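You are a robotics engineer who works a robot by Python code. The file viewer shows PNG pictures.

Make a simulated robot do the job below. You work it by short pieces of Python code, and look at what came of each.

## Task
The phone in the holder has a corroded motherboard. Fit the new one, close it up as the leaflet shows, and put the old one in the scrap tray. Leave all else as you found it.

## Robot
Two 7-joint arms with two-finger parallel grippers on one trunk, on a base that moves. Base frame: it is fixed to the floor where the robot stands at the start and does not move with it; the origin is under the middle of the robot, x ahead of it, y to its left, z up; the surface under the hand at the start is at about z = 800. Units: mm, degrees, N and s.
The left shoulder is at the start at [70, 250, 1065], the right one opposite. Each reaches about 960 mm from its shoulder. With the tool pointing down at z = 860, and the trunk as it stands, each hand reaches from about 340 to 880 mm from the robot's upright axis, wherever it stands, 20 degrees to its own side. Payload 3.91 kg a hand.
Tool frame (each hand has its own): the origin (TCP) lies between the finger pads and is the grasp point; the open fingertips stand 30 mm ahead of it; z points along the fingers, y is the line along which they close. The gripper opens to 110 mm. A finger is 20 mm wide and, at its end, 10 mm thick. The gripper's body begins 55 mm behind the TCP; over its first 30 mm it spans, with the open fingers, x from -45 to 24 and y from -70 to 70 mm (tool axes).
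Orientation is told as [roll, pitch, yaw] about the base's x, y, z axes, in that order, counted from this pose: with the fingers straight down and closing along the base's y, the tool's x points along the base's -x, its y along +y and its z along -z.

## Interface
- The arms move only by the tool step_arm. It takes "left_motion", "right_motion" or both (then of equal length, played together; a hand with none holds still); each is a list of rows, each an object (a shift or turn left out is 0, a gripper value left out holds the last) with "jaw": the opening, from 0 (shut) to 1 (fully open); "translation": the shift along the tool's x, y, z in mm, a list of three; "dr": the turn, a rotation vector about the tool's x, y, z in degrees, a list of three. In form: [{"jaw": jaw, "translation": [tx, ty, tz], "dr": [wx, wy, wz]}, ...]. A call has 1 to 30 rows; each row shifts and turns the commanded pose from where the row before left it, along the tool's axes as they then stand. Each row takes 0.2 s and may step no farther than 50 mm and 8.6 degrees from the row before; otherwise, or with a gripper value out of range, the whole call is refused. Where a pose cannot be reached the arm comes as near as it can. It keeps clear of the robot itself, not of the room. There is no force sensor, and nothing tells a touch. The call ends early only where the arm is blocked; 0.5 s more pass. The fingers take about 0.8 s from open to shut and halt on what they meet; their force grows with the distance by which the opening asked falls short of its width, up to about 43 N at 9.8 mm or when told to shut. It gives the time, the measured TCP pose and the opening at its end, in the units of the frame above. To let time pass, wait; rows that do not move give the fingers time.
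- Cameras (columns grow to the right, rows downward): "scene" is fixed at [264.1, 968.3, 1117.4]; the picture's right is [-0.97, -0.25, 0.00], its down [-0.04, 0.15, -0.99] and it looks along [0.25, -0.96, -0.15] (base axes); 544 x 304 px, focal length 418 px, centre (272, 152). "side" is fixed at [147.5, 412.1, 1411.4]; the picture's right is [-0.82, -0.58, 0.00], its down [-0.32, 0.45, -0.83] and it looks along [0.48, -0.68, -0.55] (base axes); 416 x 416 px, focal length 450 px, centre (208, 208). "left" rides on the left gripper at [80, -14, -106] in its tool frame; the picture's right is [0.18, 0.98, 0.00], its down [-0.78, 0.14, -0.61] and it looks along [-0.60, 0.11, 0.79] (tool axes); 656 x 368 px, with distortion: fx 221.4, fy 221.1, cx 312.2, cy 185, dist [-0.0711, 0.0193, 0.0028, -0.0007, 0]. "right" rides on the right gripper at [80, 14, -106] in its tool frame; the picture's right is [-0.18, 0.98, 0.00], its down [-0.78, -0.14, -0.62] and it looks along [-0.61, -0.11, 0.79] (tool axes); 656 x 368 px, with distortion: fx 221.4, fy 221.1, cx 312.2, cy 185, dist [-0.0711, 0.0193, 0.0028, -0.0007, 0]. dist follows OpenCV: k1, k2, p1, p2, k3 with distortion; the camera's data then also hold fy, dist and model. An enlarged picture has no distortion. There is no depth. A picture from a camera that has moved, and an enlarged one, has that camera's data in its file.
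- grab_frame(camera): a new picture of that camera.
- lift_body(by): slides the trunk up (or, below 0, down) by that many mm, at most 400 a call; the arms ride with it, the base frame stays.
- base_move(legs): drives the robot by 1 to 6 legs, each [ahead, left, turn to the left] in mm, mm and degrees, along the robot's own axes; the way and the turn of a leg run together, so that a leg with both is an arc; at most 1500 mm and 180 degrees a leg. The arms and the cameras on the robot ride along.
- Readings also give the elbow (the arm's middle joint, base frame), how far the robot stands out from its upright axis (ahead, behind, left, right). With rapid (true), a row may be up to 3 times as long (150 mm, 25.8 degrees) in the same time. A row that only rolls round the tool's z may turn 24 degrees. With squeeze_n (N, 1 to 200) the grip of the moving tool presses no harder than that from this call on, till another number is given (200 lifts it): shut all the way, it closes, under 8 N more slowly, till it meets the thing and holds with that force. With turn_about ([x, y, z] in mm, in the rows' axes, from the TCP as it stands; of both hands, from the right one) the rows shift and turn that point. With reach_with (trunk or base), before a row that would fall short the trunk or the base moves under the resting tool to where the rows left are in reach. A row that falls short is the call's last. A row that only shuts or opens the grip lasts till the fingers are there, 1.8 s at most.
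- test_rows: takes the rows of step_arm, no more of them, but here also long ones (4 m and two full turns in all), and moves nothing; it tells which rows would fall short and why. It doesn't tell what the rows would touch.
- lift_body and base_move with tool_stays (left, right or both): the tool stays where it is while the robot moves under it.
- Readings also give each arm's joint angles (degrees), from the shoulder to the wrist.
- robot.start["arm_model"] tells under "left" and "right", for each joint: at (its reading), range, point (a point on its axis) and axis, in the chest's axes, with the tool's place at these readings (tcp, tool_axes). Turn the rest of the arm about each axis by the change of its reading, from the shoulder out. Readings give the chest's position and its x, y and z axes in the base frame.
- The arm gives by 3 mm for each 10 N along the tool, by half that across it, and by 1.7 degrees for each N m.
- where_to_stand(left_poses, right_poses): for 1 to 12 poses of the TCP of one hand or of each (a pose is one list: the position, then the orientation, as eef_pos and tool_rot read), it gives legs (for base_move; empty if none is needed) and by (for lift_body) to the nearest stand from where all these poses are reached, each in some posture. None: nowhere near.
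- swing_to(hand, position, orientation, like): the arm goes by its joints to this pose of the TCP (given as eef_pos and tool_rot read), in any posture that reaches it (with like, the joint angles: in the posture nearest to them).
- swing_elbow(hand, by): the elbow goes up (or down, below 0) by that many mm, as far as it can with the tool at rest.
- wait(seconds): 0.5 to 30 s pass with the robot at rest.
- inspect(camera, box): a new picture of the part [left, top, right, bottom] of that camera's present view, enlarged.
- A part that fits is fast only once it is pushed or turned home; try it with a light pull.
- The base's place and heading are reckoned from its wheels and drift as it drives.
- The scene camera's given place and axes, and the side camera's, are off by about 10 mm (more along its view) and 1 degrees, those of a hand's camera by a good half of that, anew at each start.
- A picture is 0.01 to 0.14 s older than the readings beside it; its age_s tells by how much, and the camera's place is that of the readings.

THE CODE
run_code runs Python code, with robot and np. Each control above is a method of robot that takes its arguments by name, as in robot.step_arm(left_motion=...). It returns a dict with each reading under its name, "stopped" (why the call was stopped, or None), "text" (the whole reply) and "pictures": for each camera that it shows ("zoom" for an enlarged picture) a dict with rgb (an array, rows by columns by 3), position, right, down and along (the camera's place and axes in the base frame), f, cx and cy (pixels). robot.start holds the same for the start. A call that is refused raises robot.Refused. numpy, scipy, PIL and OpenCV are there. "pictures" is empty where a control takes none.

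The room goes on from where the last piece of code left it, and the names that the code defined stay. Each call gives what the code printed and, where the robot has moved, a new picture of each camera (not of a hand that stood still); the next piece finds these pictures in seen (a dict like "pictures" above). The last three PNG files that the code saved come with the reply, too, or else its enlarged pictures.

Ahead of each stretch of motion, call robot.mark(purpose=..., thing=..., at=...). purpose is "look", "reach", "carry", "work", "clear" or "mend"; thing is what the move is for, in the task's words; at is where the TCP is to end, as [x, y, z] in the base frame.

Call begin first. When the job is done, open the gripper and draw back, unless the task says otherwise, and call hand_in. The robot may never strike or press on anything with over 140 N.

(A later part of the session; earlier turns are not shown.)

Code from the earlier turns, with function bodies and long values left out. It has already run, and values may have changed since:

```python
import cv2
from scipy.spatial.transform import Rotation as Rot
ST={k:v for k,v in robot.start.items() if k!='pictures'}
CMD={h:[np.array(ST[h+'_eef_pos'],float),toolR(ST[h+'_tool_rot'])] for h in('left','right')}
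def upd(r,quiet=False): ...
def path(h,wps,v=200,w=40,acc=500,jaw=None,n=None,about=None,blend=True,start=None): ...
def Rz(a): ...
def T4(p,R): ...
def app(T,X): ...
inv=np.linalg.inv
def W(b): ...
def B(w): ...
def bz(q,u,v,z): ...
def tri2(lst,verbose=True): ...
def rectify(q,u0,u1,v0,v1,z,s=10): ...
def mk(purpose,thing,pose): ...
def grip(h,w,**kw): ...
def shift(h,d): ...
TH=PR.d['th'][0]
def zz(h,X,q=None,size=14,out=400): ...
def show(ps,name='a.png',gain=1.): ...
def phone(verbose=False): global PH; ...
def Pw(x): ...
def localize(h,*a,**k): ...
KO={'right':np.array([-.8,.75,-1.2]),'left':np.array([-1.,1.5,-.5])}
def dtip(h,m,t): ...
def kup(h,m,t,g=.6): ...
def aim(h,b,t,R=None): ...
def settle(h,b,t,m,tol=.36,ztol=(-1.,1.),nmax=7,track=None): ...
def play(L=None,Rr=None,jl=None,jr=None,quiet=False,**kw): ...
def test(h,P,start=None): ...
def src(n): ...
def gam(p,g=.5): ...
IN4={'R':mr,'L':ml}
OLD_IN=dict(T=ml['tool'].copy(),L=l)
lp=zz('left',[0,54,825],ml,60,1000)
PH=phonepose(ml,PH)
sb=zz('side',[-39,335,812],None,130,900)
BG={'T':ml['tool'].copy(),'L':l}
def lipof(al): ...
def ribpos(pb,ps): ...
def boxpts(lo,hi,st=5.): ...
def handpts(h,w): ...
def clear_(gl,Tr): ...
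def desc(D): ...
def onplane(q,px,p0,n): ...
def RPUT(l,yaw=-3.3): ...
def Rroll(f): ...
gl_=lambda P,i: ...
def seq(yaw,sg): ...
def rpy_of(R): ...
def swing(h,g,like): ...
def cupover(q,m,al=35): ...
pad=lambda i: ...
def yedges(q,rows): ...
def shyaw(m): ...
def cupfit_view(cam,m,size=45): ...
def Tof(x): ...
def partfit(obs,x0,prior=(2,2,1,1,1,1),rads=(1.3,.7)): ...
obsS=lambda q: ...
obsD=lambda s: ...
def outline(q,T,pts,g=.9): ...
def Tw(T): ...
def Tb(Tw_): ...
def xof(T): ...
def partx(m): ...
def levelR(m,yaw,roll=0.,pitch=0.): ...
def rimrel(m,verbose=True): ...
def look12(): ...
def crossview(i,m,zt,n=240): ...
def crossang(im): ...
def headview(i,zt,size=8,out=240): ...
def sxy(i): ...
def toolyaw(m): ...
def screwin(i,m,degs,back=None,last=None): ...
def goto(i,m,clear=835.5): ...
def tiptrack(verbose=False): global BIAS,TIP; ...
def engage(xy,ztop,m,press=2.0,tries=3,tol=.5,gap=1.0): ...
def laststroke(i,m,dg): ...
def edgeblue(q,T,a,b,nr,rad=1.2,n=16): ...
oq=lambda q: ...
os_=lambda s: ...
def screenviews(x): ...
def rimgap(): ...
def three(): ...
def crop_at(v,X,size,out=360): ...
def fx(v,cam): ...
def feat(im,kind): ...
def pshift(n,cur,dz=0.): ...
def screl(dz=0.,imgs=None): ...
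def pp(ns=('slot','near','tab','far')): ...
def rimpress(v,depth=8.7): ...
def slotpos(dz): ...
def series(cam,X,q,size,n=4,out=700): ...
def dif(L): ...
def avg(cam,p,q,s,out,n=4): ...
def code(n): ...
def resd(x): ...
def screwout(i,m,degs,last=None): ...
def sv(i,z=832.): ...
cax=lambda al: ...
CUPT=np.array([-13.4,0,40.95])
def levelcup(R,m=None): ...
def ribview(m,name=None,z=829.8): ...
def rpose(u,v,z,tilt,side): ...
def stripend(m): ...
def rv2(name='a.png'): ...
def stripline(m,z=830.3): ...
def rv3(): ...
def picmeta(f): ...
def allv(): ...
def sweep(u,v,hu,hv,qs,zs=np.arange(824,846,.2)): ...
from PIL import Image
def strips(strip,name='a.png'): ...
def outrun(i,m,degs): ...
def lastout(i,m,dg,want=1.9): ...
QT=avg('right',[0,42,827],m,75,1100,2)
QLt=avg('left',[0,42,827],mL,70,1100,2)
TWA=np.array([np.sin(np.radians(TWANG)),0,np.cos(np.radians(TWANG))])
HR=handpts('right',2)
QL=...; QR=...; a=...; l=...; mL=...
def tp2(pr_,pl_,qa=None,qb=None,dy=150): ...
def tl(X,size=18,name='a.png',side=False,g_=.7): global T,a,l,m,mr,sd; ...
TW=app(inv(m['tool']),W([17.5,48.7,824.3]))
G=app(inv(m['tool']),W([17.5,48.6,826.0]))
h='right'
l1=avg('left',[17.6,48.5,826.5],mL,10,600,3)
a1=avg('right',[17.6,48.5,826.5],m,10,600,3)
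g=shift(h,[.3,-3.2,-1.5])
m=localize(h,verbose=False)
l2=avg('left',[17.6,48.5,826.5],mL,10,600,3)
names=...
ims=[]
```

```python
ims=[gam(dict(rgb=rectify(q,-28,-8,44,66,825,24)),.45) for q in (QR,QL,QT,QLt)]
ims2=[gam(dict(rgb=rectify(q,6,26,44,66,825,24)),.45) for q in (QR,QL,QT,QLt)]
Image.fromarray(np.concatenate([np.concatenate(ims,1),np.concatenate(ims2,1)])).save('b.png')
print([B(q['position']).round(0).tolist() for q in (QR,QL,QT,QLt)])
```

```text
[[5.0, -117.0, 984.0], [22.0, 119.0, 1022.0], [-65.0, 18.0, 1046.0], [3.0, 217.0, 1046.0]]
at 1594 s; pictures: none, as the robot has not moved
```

View b.png

```text
The path b.png is not an absolute path, it should start with `/`. Maybe you meant /b.png?
```

```python
Image.fromarray(np.concatenate([np.concatenate(ims,1),np.concatenate(ims2,1)])).save('c.png')
```

```text
at 1594 s; pictures: none, as the robot has not moved
```

```python
im=np.concatenate([np.concatenate(ims,1),np.concatenate(ims2,1)]); Image.fromarray(cv2.resize(im,None,fx=.9,fy=.9,interpolation=cv2.INTER_AREA)).save('a.png'); print(im.shape)
```

```text
(960, 2112, 3)
at 1594 s; pictures: a.png
```

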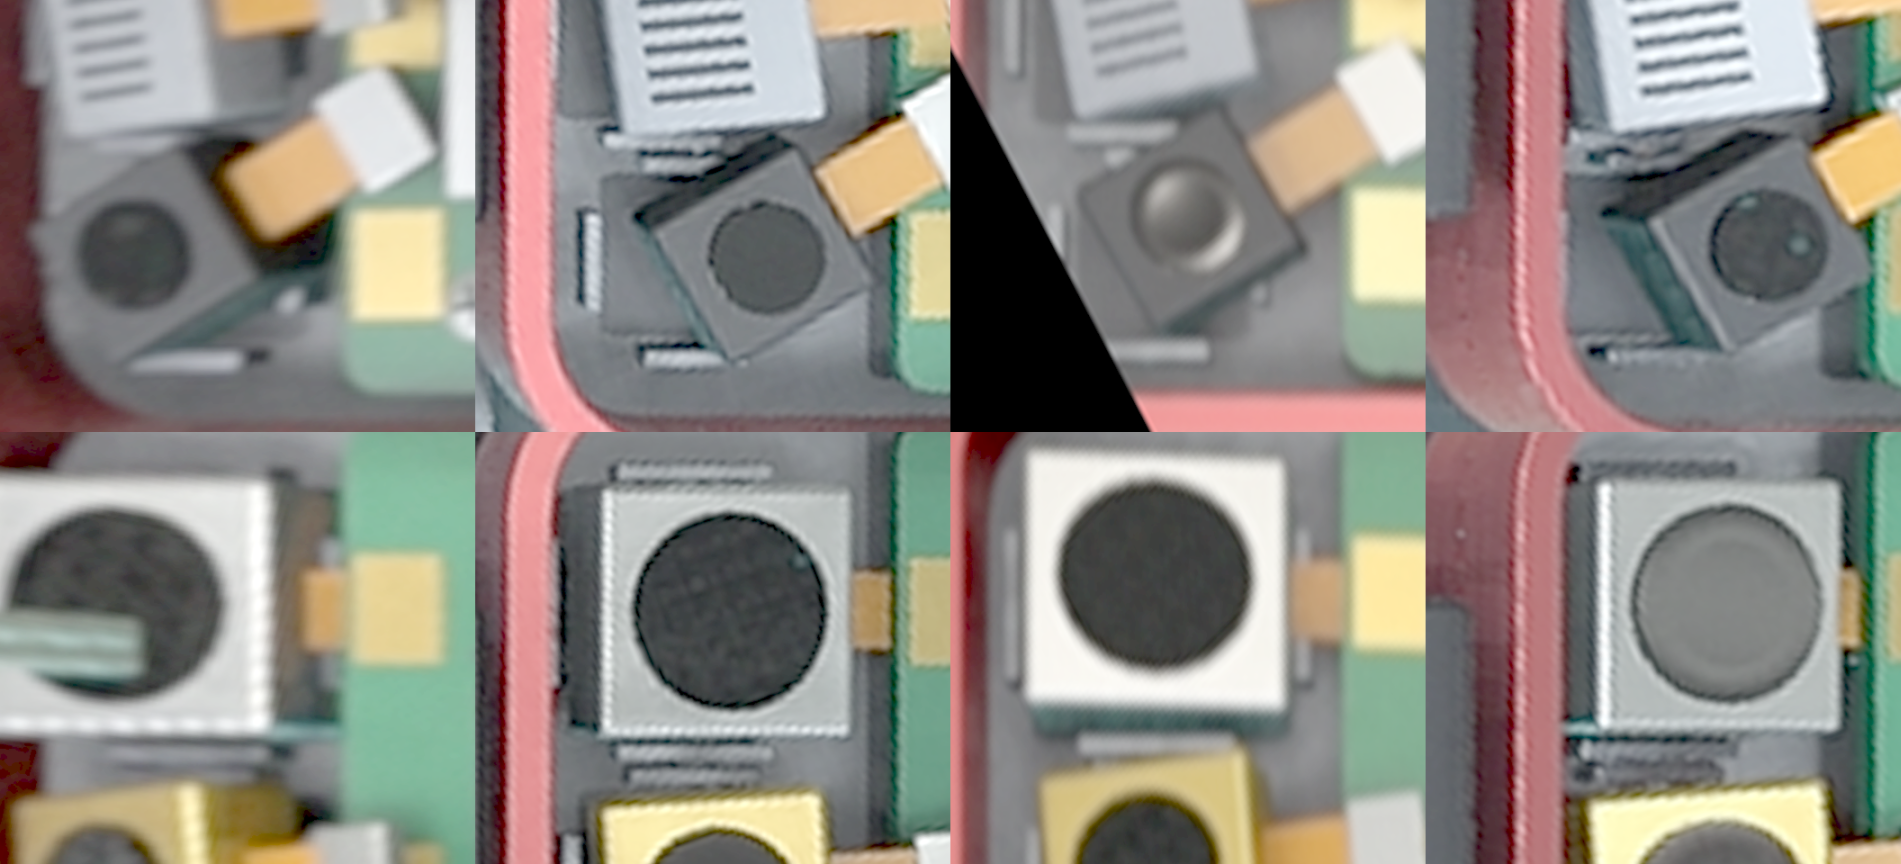

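```python
h='right'
g=shift(h,[-.3,-.2,2.6]); mk('mend','silver camera',g); play(Rr=path(h,[g],v=5,acc=30),quiet=True)
tl([17.5,52,829],28,side=True); print(B(app(m['tool'],G)).round(2)); pp(('near','tab')); phone(True)
```

```text
T [ 17.52  51.74 828.53] w 1.7 d [ 0.55 -1.51 -1.33] t 1594.6
[ 17.56  51.15 830.13]
{'near': None, 'tab': ([0.31, -0.92], 0.997)}
 phone [ 1.3  -0.73 -0.69] [('of', 23, np.float64(-0.02)), ('or', 26, np.float64(-0.01)), ('in', 26, np.float64(0.04))]
at 1595 s; pictures: scene, side, a.png
```

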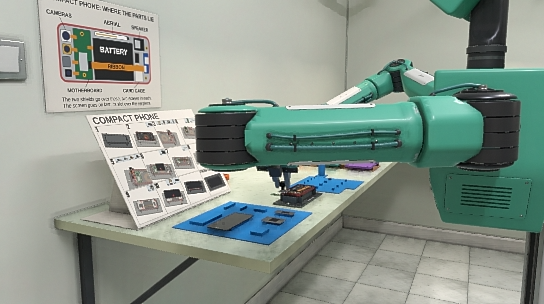

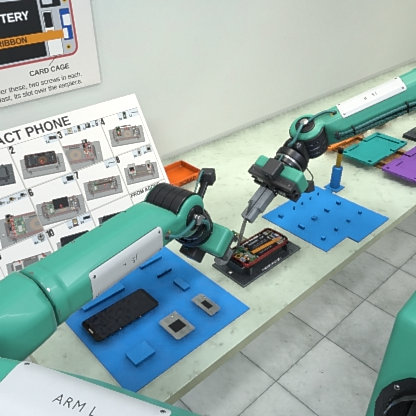

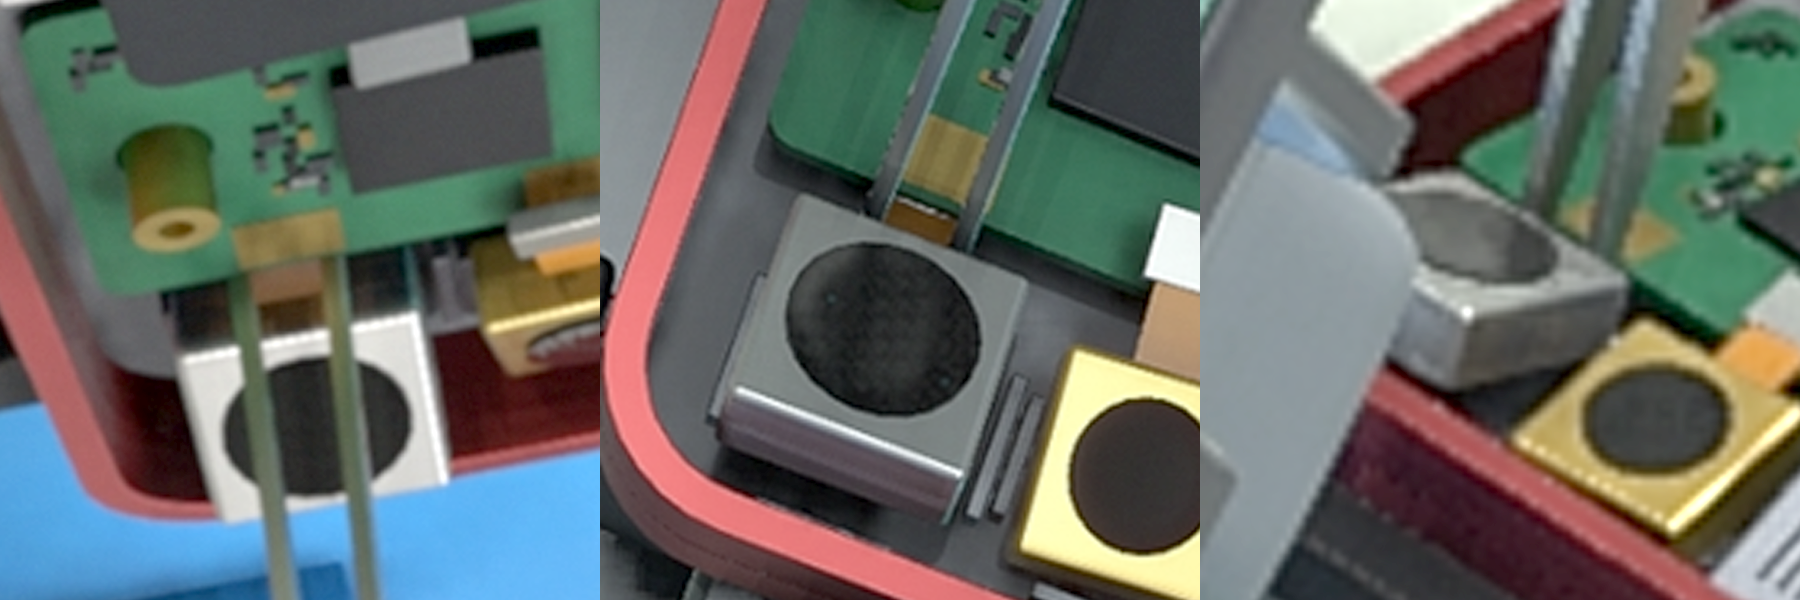

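```python
kup('left',mL,CUPT,1.); gl=aim('left',[-12,78.3,833.6],CUPT); gr=shift('right',[0,0,-1.2])
HR['tw']=np.array([TW-k*TWA for k in range(0,118,2)]); print(clear_(gl,T4(*CMD['right'])))
mk('mend','phone frame, to hold it down',gl); play(path('left',[aim('left',[-10,81,837],CUPT),gl],v=30,acc=100),path('right',[gr],v=4,acc=30),quiet=True)
mL=localize('left'); c=B(app(mL['tool'],CUPT)); print(c.round(2)); kup('left',mL,CUPT,.9)
if np.hypot(c[0]+12,c[1]-78.3)<1.5:
    gl=aim('left',[-12,78.2,828.7],CUPT); play(path('left',[gl],v=7,acc=40),quiet=True); mL=localize('left'); print(B(app(mL['tool'],CUPT)).round(2))
tl([17.5,52,829],28,side=False); print(B(app(m['tool'],G)).round(2)); phone(True)
show([gam(zz('scene',[0,62,833],None,70,700),.7),gam(zz('left',[0,55,830],mL,70,700),.7)],'b.png')
```

```text
[(25, 'fing', 'tw'), (60, 'fing', 'fing'), (84, 'body', 'fing')]
left loc n 8 2 42 med 0.04 0.26 0.07 sd 0.08 B [-15.29  91.74 873.7 ] -cmd [ 1.38  2.15 -0.48] [0.03 0.23 0.35]
[-12.42  77.15 833.26]
left loc n 8 2 40 med 0.03 0.24 0.08 sd 0.08 B [-14.49  92.63 870.82] -cmd [1.83 2.14 1.23] [-0.14  0.18  0.34]
[-11.58  77.92 830.42]
T [ 17.49  51.89 828.12] w 1.7 d [ 0.52 -1.4  -0.53] t 1597.6
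[ 17.53  51.3  829.71]
 phone [ 0.46 -0.69 -0.21] [('of', 13, np.float64(-0.04)), ('or', 30, np.float64(-0.01)), ('in', 26, np.float64(0.04))]
at 1598 s; pictures: scene, left, side, a.png, b.png
```

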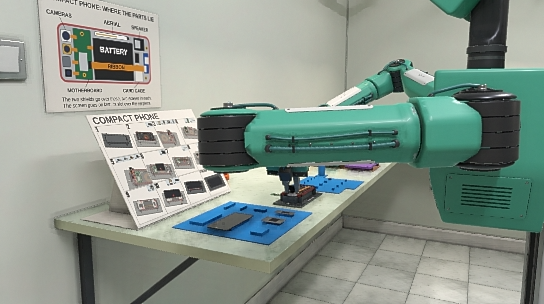

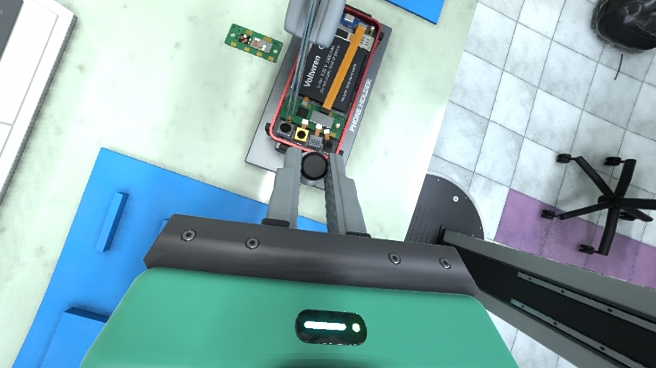

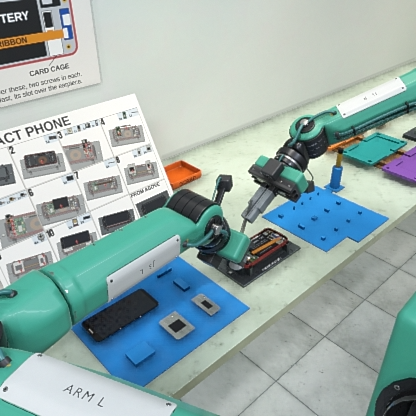

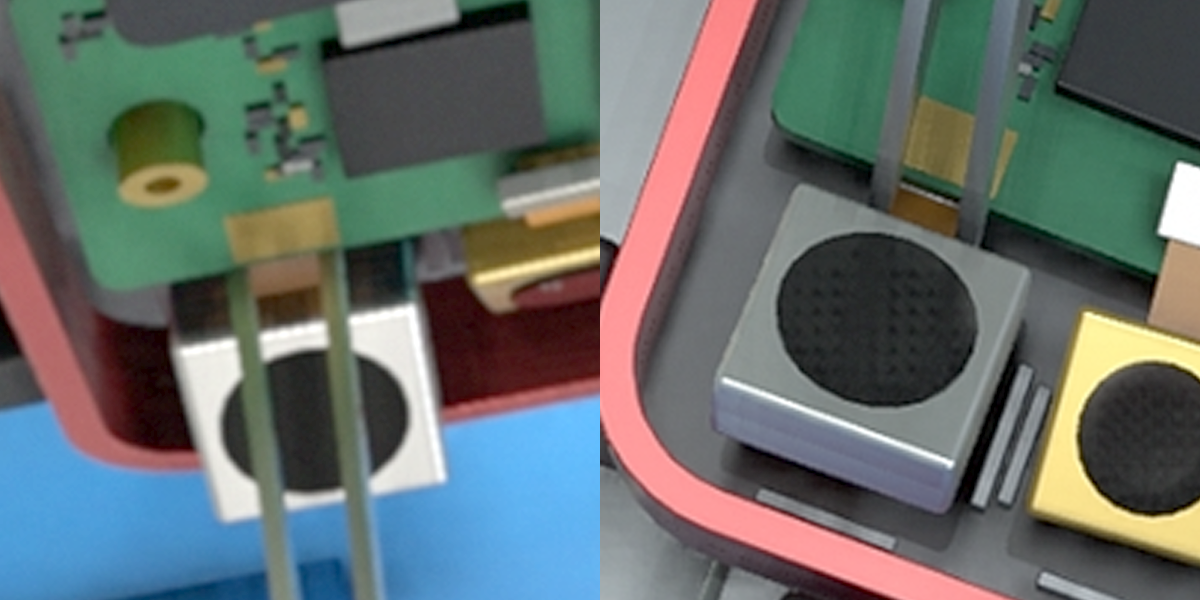

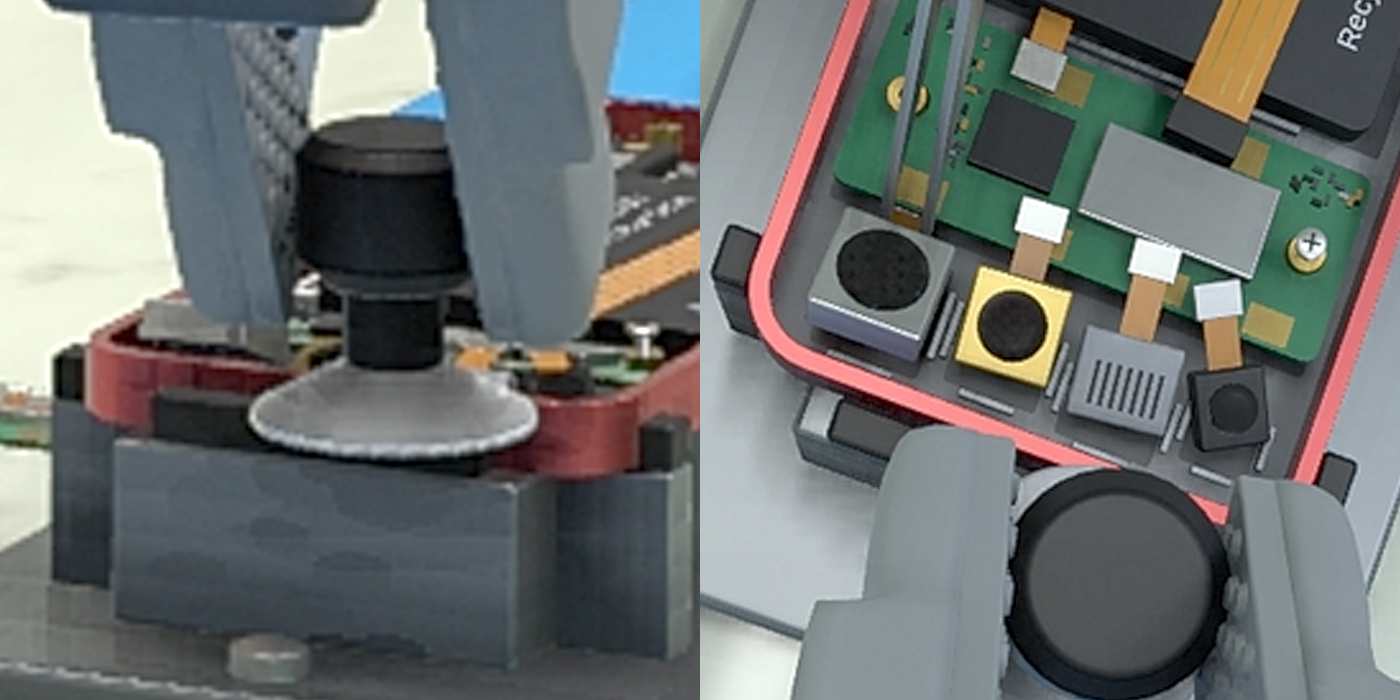

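```python
h='right'
g=shift(h,[-.1,4.6,1.9]); mk('mend','silver camera',g); play(Rr=path(h,[g],v=5,acc=30),quiet=True)
tl([17.5,54,830],30,side=False); print(B(app(m['tool'],G)).round(2)); phone(True)
show([gam(zz('scene',[0,62,833],None,70,700),.7),gam(zz('left',[0,50,830],mL,70,700),.7)],'b.png')
```

```text
right loc n 12 3 20 med 0.07 0.17 0.2 sd 0.08 B [ 17.42  -0.36 916.33] -cmd [ 0.64 -1.57 -0.12] [-0.39 -0.07  0.17]
T [ 17.44  55.72 830.03] w 1.7 d [ 0.57 -2.16 -0.51] t 1598.9
[ 17.49  55.13 831.63]
 phone [ 0.38 -0.63 -0.19] [('of', 13, np.float64(-0.05)), ('or', 30, np.float64(-0.01)), ('in', 25, np.float64(0.03))]
at 1599 s; pictures: scene, right, side, a.png, b.png
```

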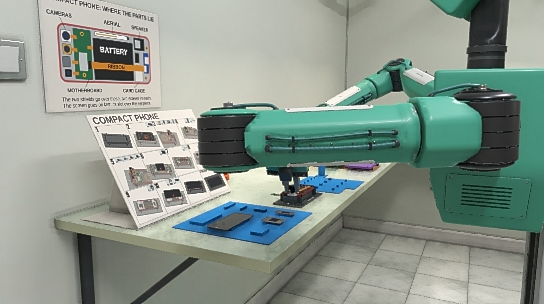

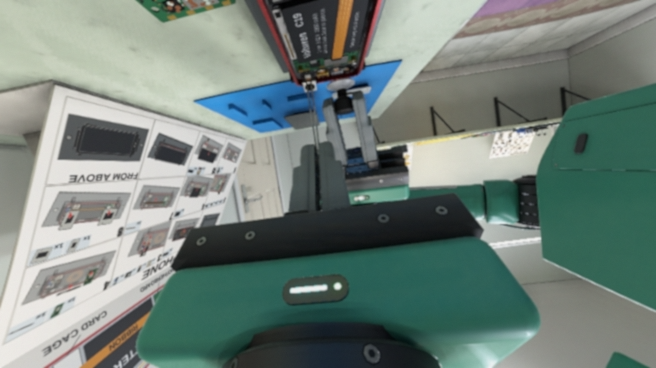

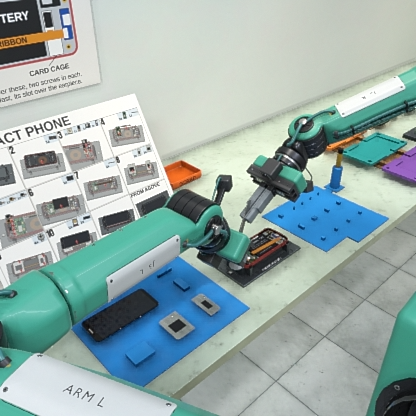

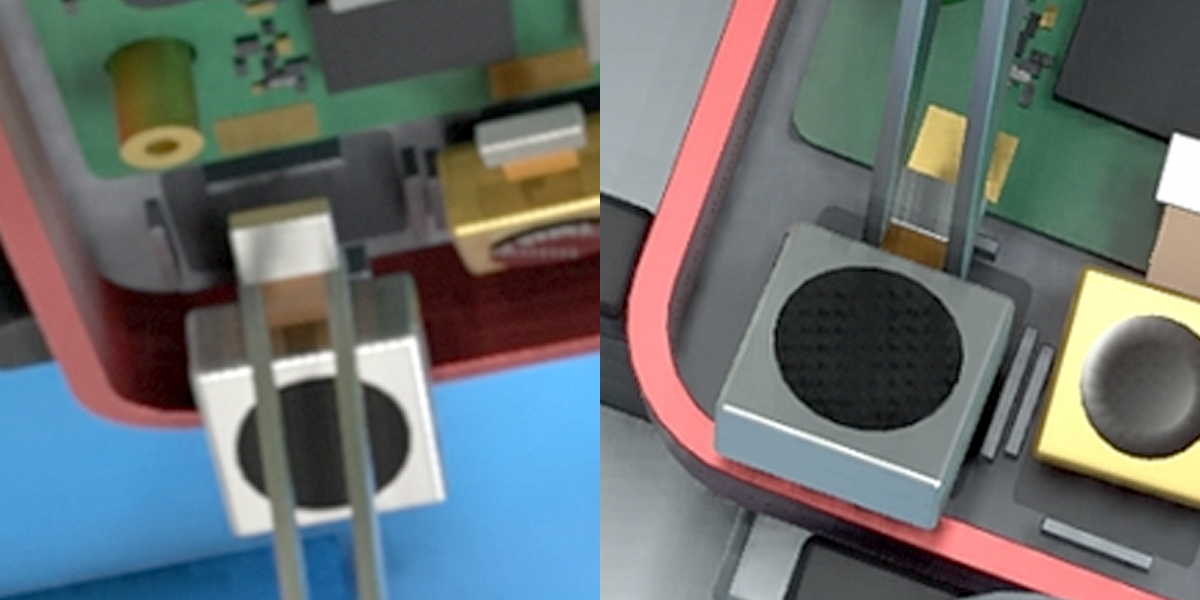

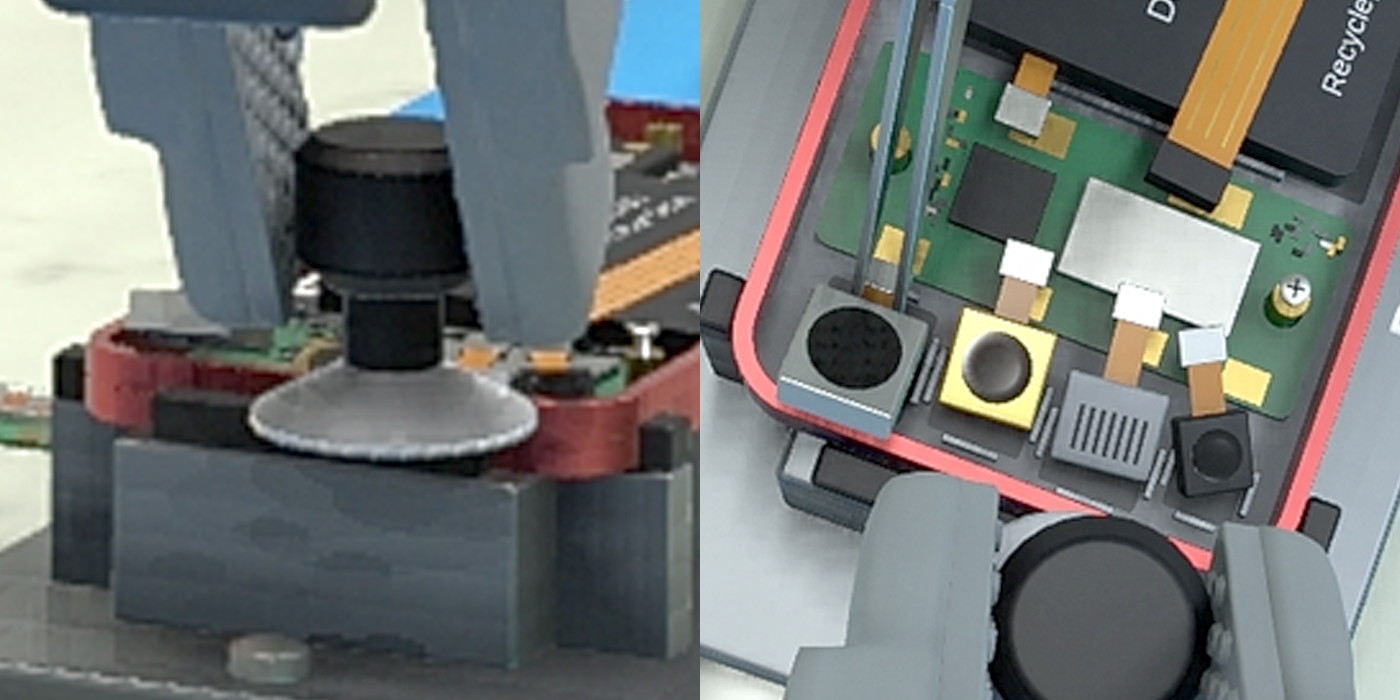

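```python
h='right'
def quad(prs,qa=None,qb=None):
    qa=qa or a; qb=qb or l
    c=np.array([B(tri2([(qa,*pa),(qb,pb[0]-600,pb[1])],False)) for pa,pb in prs])
    ex=(c[0]-c[1])+(c[3]-c[2]); ey=(c[3]-c[0])+(c[2]-c[1]); sx,sy=np.linalg.norm(ex)/2,np.linalg.norm(ey)/2; ex/=np.linalg.norm(ex); ez=np.cross(ex,ey); ez/=np.linalg.norm(ez); ey=np.cross(ez,ex)
    R=np.stack([ex,ey,ez],1); print('centre',c.mean(0).round(2),'size',round(sx,2),round(sy,2),'rot',Rot.from_matrix(R).as_rotvec(degrees=True).round(1)); return c.mean(0),R
c1,R1=quad([((193,375),(794,226)),((411,337),(1016,298)),((443,500),(941,487)),((238,537),(722,407))])
print(B(tri2([(a,288,277),(l,318,230)],False)).round(2))
MC=app(inv(m['tool']),W(c1)); Rfix=Rot.from_matrix(Rz(TH)@Rz(PH[2])@R1.T@Rz(-TH)).as_matrix()@CMD[h][1]
print(np.degrees(np.arccos(-(Rz(-TH)@Rfix)[2,2])))
kup(h,m,MC,.5); print(KO[h].round(2))
KO[h]=np.array([.3,-1.4,-.5]); POCK={'cam1':[17.33,56.3]}; tg=Pw([*POCK['cam1'],830])
g1=shift(h,[0,-1,4.5]); g=aim(h,[tg[0],tg[1],836.0],MC,Rfix); P=path(h,[g1,g],v=20,w=16,about=MC)
print([B(p+R@(MC)).round(1).tolist() for p,R in P]); print(clear_(tuple(CMD['left']),T4(*g)))
if test(h,P):
    mk('mend','silver camera',g); play(Rr=P,quiet=True); tl([17.5,53,832],30); print(B(app(m['tool'],MC)).round(2),tg.round(2))
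```

```text
centre [ 17.62  58.23 835.29] size 11.08 11.52 rot [22.1  1.8  1.2]
[ 17.78  50.45 830.26]
34.69175474824425
[ 0.17 -1.91 -0.64]
[[17.1, 59.6, 839.0], [17.1, 59.2, 840.0], [17.2, 58.8, 839.5], [17.2, 58.5, 839.0], [17.3, 58.2, 838.5], [17.4, 57.9, 838.0], [17.5, 57.6, 837.5], [17.5, 57.3, 837.0], [17.6, 57.0, 836.5]]
[(17, 'fing', 'tw'), (28, 'cam', 'body'), (42, 'fing', 'fing')]
every row is in reach
right loc n 11 3 22 med 0.04 0.24 0.27 sd 0.08 B [ 13.67  31.62 934.11] -cmd [ 0.05 -0.96  0.75] [-0.46  0.06  0.13]
T [ 17.42  50.96 833.09] w 1.8 d [-0.1  -1.76  0.59] t 1601.3
[ 17.54  55.28 837.03] [ 17.9   55.62 830.  ]
at 1601 s; pictures: scene, right, side, a.png
```

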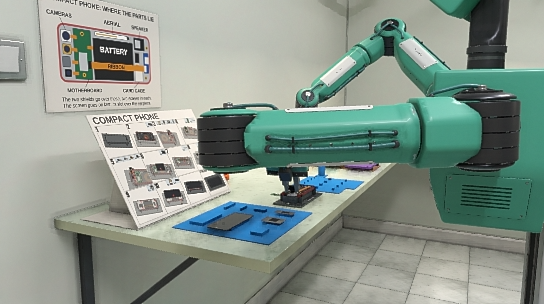

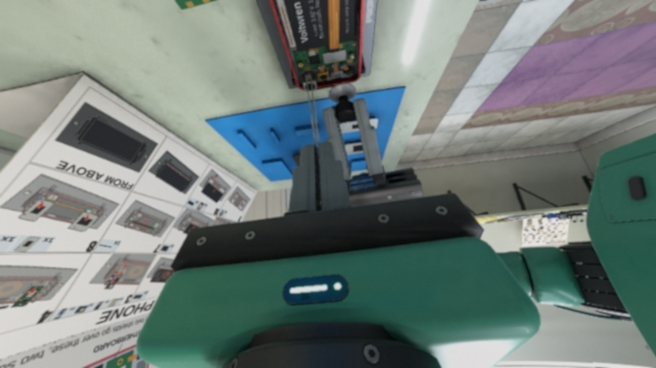

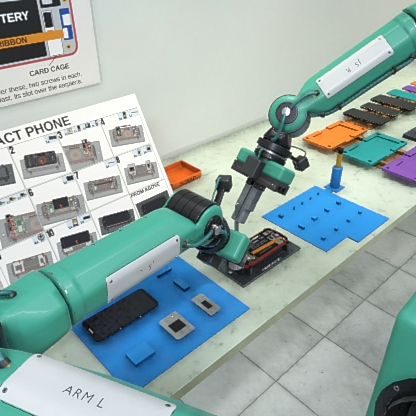

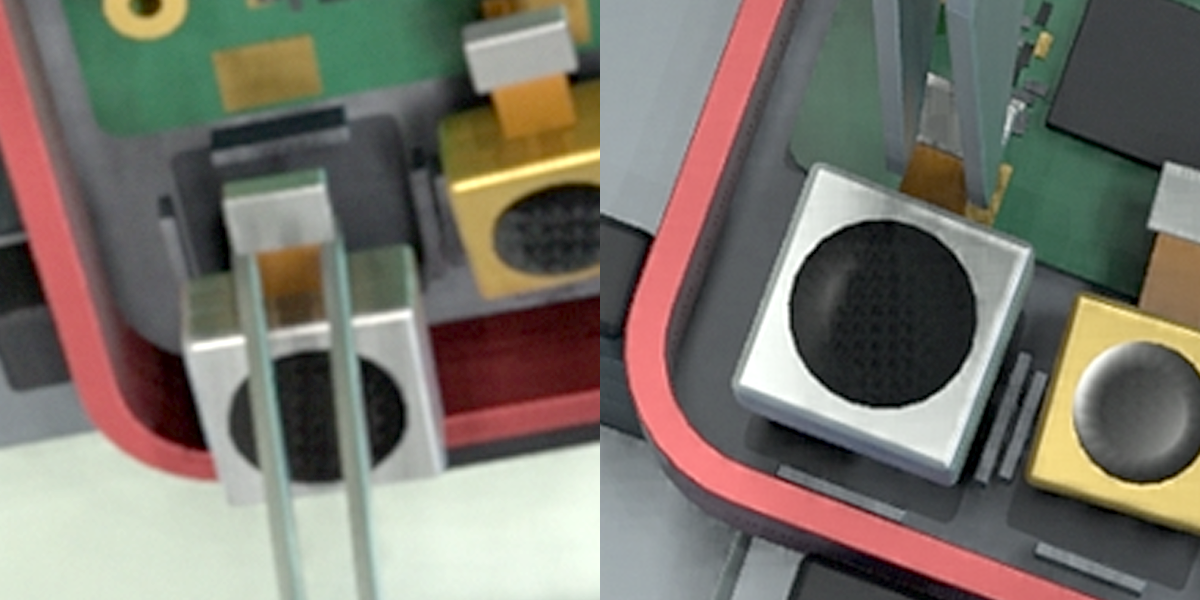

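```python
h='right'
c1,R1=quad([((189,348),(816,165)),((421,310),(1032,245)),((444,468),(951,470)),((229,504),(733,386))])
print('rib end',B(tri2([(a,347,128),(l,0,0)],False)).round(2) if False else '', 'outer rib',[bz(l,x-600,y,825.7).round(2) for x,y in ((779,470),(904,516))],'side rib',[bz(l,x-600,y,825.7).round(2) for x,y in ((1025,356),(981,483))])
print('side rib by both',B(tri2([(a,421,168),(l,425,356)],False)).round(2),'pad by right',np.mean([bz(a,*p,825.35) for p in [(212,56),(312,35),(323,92),(225,112)]],0).round(2),'inner rib by right',[bz(a,*p,825.7).round(2) for p in ((215,155),(347,132))])
print('tips',B(tri2([(a,330,232),(l,378,208)],False)).round(2),B(tri2([(a,243,248),(l,295,171)],False)).round(2), PH.round(2))
```

```text
centre [ 17.36  55.26 836.86] size 11.25 11.51 rot [-3.1  1.  -0. ]
rib end  outer rib [array([ 20.9 ,  61.97, 825.73]), array([ 14.12,  61.92, 825.73])] side rib [array([ 11.07,  51.86, 825.73]), array([ 10.98,  58.89, 825.73])]
side rib by both [ 10.9   51.98 826.23] pad by right [ 17.28  45.42 825.38] inner rib by right [array([ 20.71,  49.29, 825.73]), array([ 14.06,  49.41, 825.73])]
tips [ 15.24  47.65 833.43] [ 19.59  47.47 833.59] [ 0.38 -0.63 -0.19]
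at 1601 s; pictures: none, as the robot has not moved
```

```python
h='right'; MC=app(inv(m['tool']),W(c1)); kup(h,m,MC,1.)
Rn=Rot.from_rotvec(Rz(TH)@np.radians([2.5,-.6,0])).as_matrix()@CMD[h][1]; tg=np.array([17.5,55.4,831.6])
g=aim(h,tg,MC,Rn); mk('mend','silver camera',aim(h,[17.5,55.4,828.7],MC,Rn)); play(Rr=path(h,[g],v=10,w=8,acc=50,about=MC),quiet=True)
m=localize(h,verbose=False); m,e,n=settle(h,tg,MC,m,.38,(-.8,.8),nmax=3); print(e.round(2),n)
if np.hypot(*e[:2])<.55:
    kup(h,m,MC,.5); g=aim(h,[17.5,55.4,828.4],MC); play(Rr=path(h,[g],v=6,acc=40),quiet=True)
tl([17.5,52,827],28); print(B(app(m['tool'],MC)).round(2))
```

```text
[-0.19 -0.23 -0.02] 0
T [ 17.75  51.35 825.31] w 1.7 d [ 0.22 -1.45  1.5 ] t 1603.5
[ 17.64  55.47 829.27]
at 1604 s; pictures: scene, right, side, a.png
```

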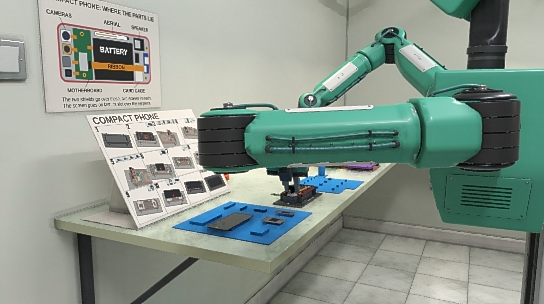

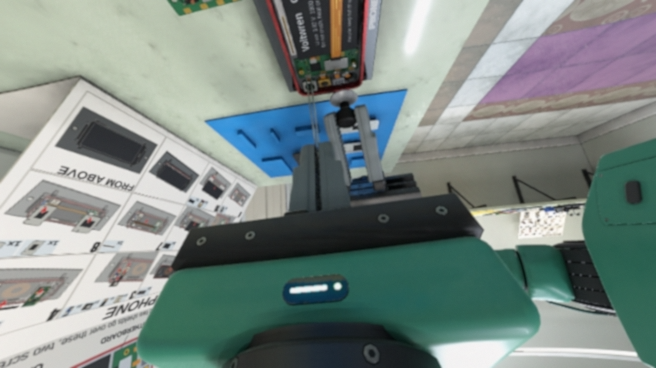

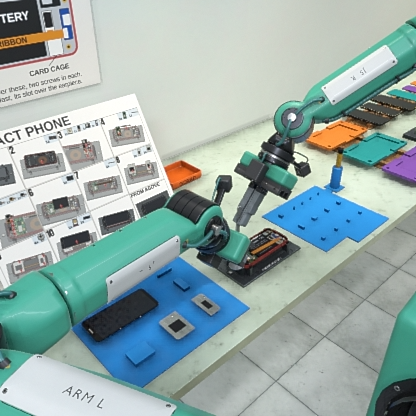

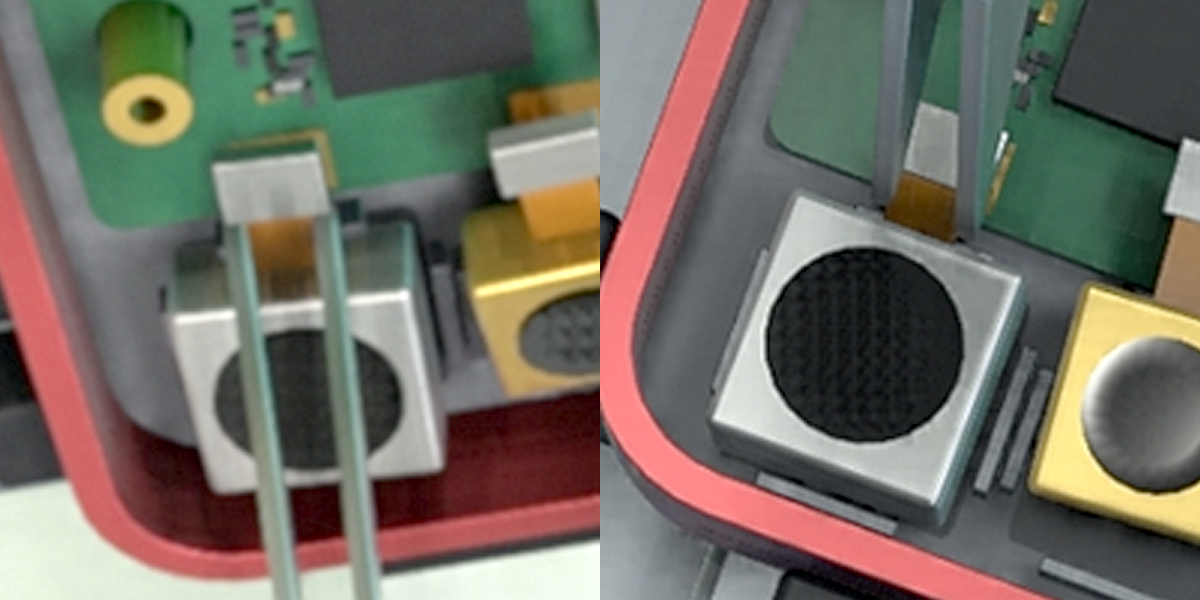

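```python
h='right'; mk('mend','silver camera',shift(h,[0,0,7]))
grip(h,0,squeeze_n=3,quiet=True); print(ST['right_width']); r=robot.wait(seconds=.5); upd(r); print(ST['right_width'])
tl([17.5,50,827],22,'a.png')
```

```text
2.5
2.2
T [ 17.89  51.75 825.29] w 2.2 d [ 0.36 -1.05  1.49] t 1604.7
at 1605 s; pictures: scene, side, a.png
```

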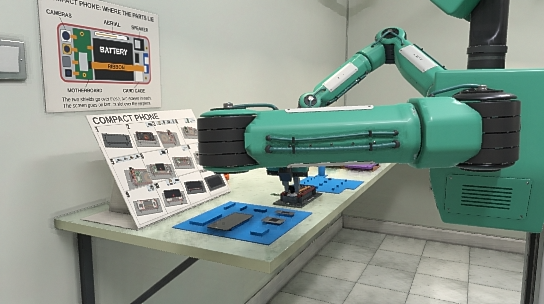

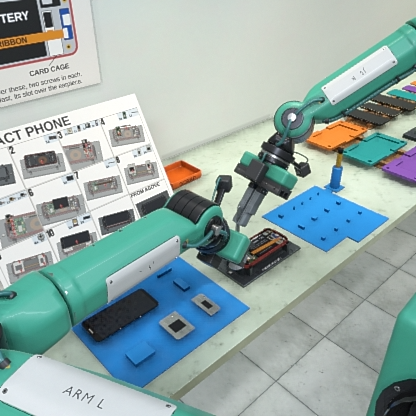

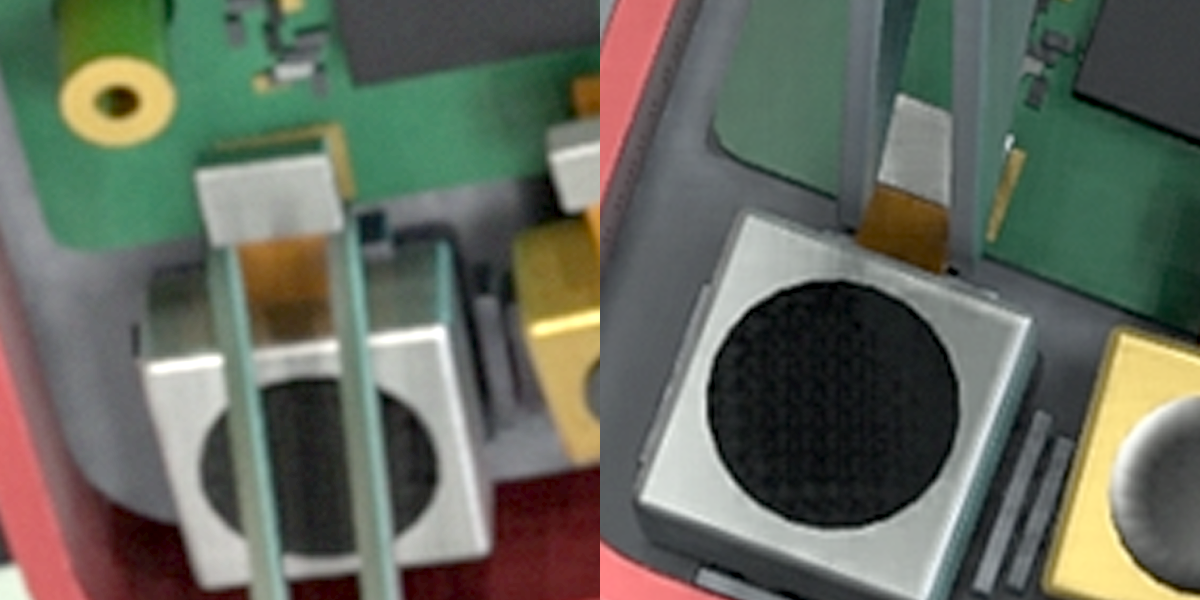

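```python
h='right'
for sq in (2,1.5,1):
    grip(h,0,squeeze_n=sq,quiet=True); w1=ST['right_width']; r=robot.wait(seconds=.5); upd(r); print(sq,w1,ST['right_width'])
    if ST['right_width']>2.75: break
tl([17.5,50,827],22,'a.png')
```

```text
2 2.2 2.2
1.5 2.2 2.2
1 2.2 2.2
T [ 17.23  51.16 825.21] w 2.2 d [-0.31 -1.63  1.4 ] t 1607.7
at 1608 s; pictures: scene, side, a.png
```

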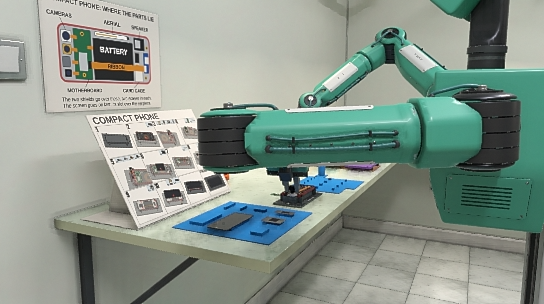

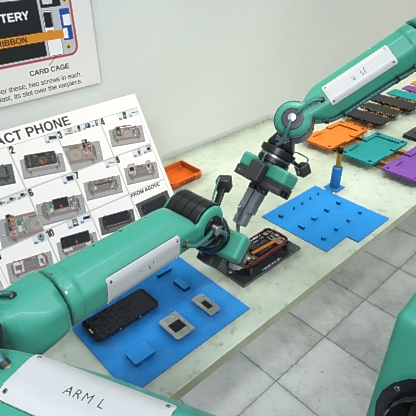

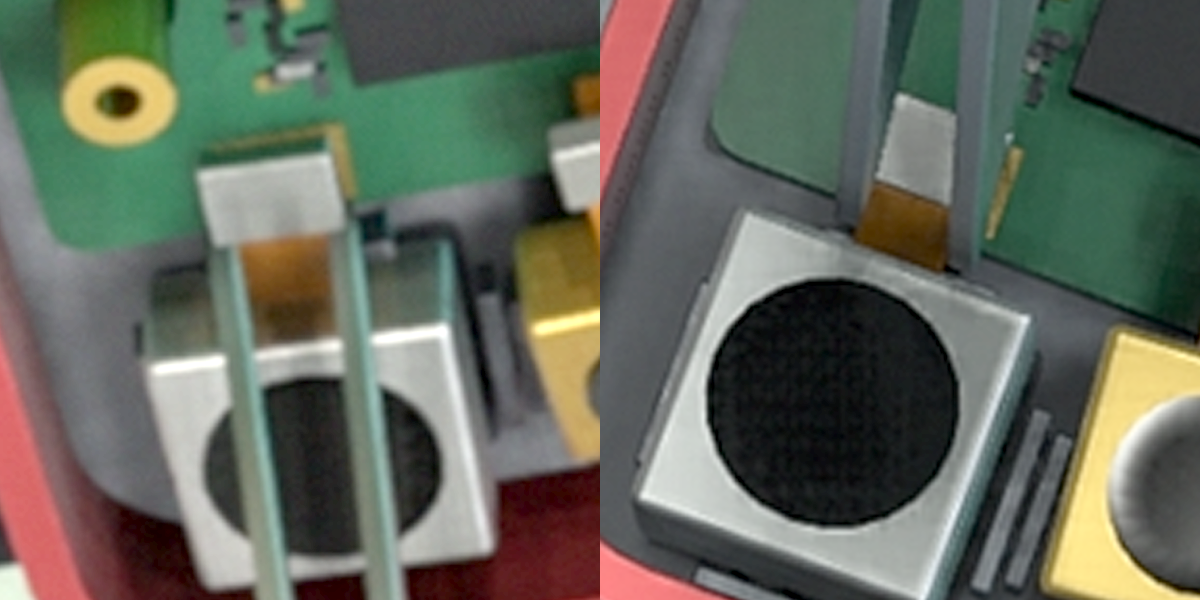

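```python
h='right'; g=shift(h,[0,0,-2.4]); mk('mend','silver camera',g)
grip(h,0,squeeze_n=200,quiet=True); play(Rr=path(h,[g],v=4,acc=30)+[g],quiet=True)
tl([17.5,50,827],22,'a.png'); print(B(app(m['tool'],MC)).round(2))
```

```text
T [ 17.71  51.45 825.17] w 1.6 d [ 0.17 -1.38  3.73] t 1609.4
[ 17.61  55.55 829.15]
at 1609 s; pictures: scene, side, a.png
```

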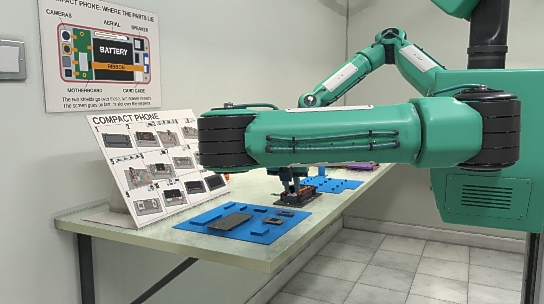

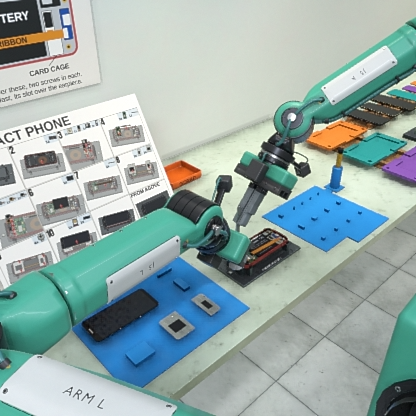

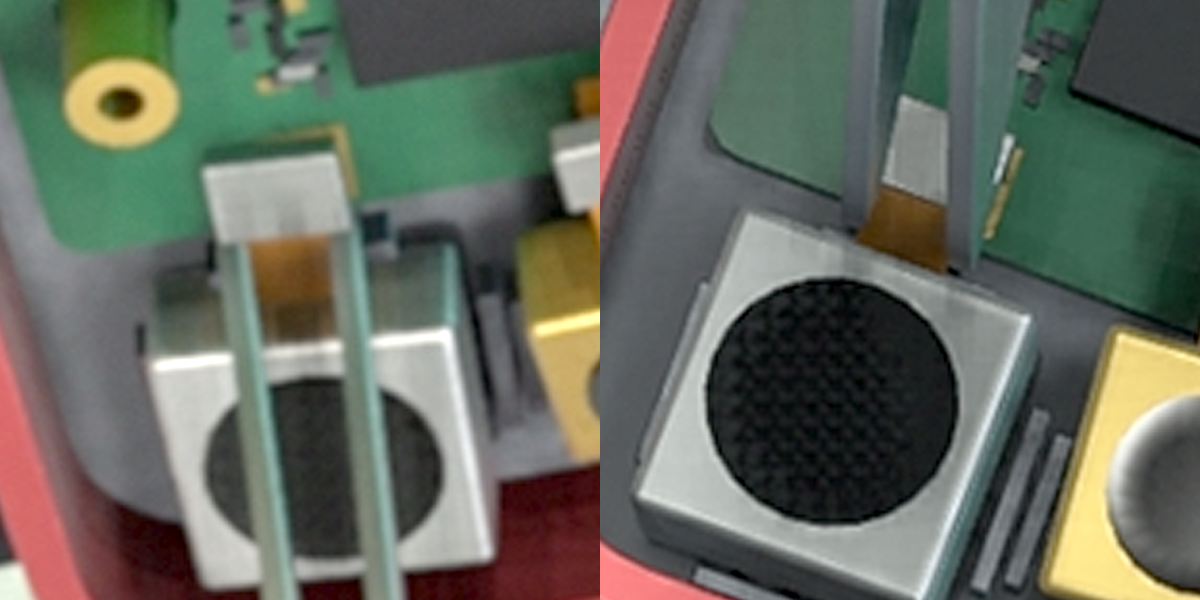

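```python
mL=localize('left'); phone(True)
def both(c=(0,46,827),size=66,name='b.png'):
    global QR,QL
    QR=avg('right',list(c),m,size,1000,2); QL=avg('left',list(c),mL,size,1000,2)
    Image.fromarray(np.concatenate([gam(QR,.7)[150:850],gam(QL,.7)[150:850]],1)).save(name)
both()
def autoz(u,v,hu,hv,zs=np.arange(824.5,831.5,.05),qs=None):
    p=Pw([u,v,827]); return sweep(p[0],p[1],hu,hv,qs or [QR,QL],zs)
for n,u,v,hu,hv in [('pad4',-20.3,45.1,3.2,2.4),('bpad',6,29,2.2,2.5),('smd near',-21,29.5,4,2),('can corner',1.9,41.5,1.5,1.5),('chip corner',5.5,40.6,1.5,1.5),('post3',21.5,36.5,1.6,1.6),('cam1 lens',17.3,60,4,1.3)]: print(n,autoz(u,v,hu,hv))
```

```text
left loc n 7 4 37 med 0.02 0.43 0.09 sd 0.08 B [-14.91  93.49 870.53] -cmd [1.42 3.   0.95] [-0.2   0.08  0.41]
 phone [ 0.27 -0.24  0.01] [('of', 13, np.float64(-0.14)), ('or', 30, np.float64(-0.01)), ('in', 27, np.float64(0.01))]
pad4 (np.float64(831.4), -0.0)
bpad (np.float64(825.9), 0.4)
smd near (np.float64(825.7), 0.8)
can corner (np.float64(827.9), 0.47)
chip corner (np.float64(827.8), 0.74)
post3 (np.float64(829.6), 0.27)
cam1 lens (np.float64(829.9), 0.78)
at 1609 s; pictures: b.png
```

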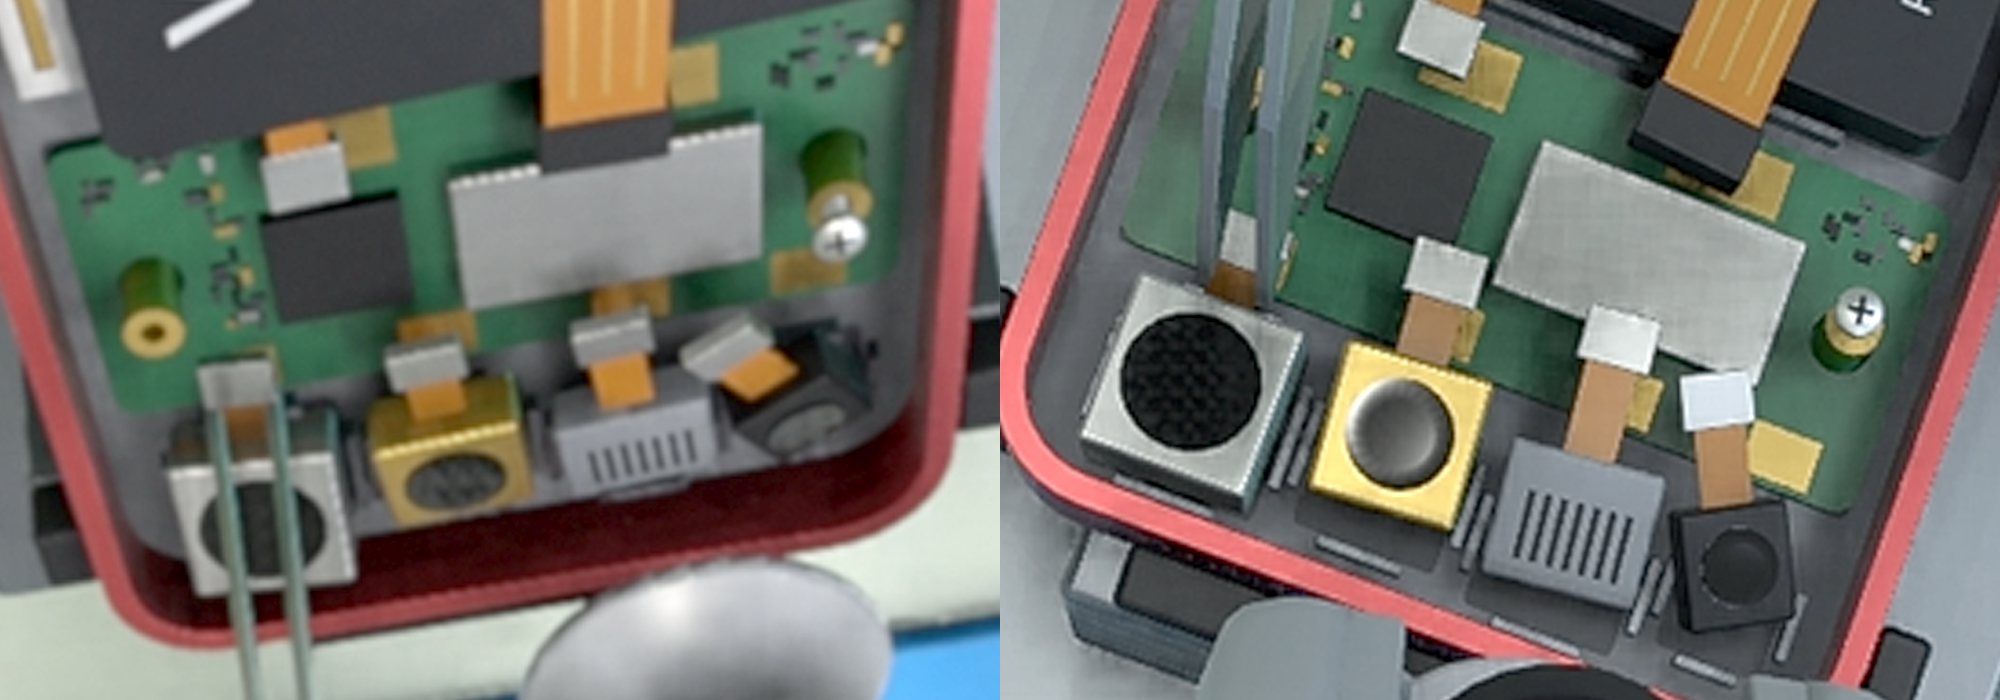

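```python
h='right'; g1=shift(h,[0,0,3.0]); mk('mend','silver camera',shift(h,[0,0,6]))
play(Rr=path(h,[g1],v=8,acc=40),quiet=True); grip(h,0,squeeze_n=5,quiet=True)
g=shift(h,[0,0,2.6]); play(Rr=path(h,[g],v=5,acc=30),quiet=True)
tl([17.5,50,827],22,'a.png'); print(B(app(m['tool'],MC)).round(2))
```

```text
T [ 18.09  50.57 827.52] w 2.3 d [ 0.59 -2.25  0.43] t 1611.8
[ 17.99  54.7  831.46]
at 1612 s; pictures: scene, side, a.png
```

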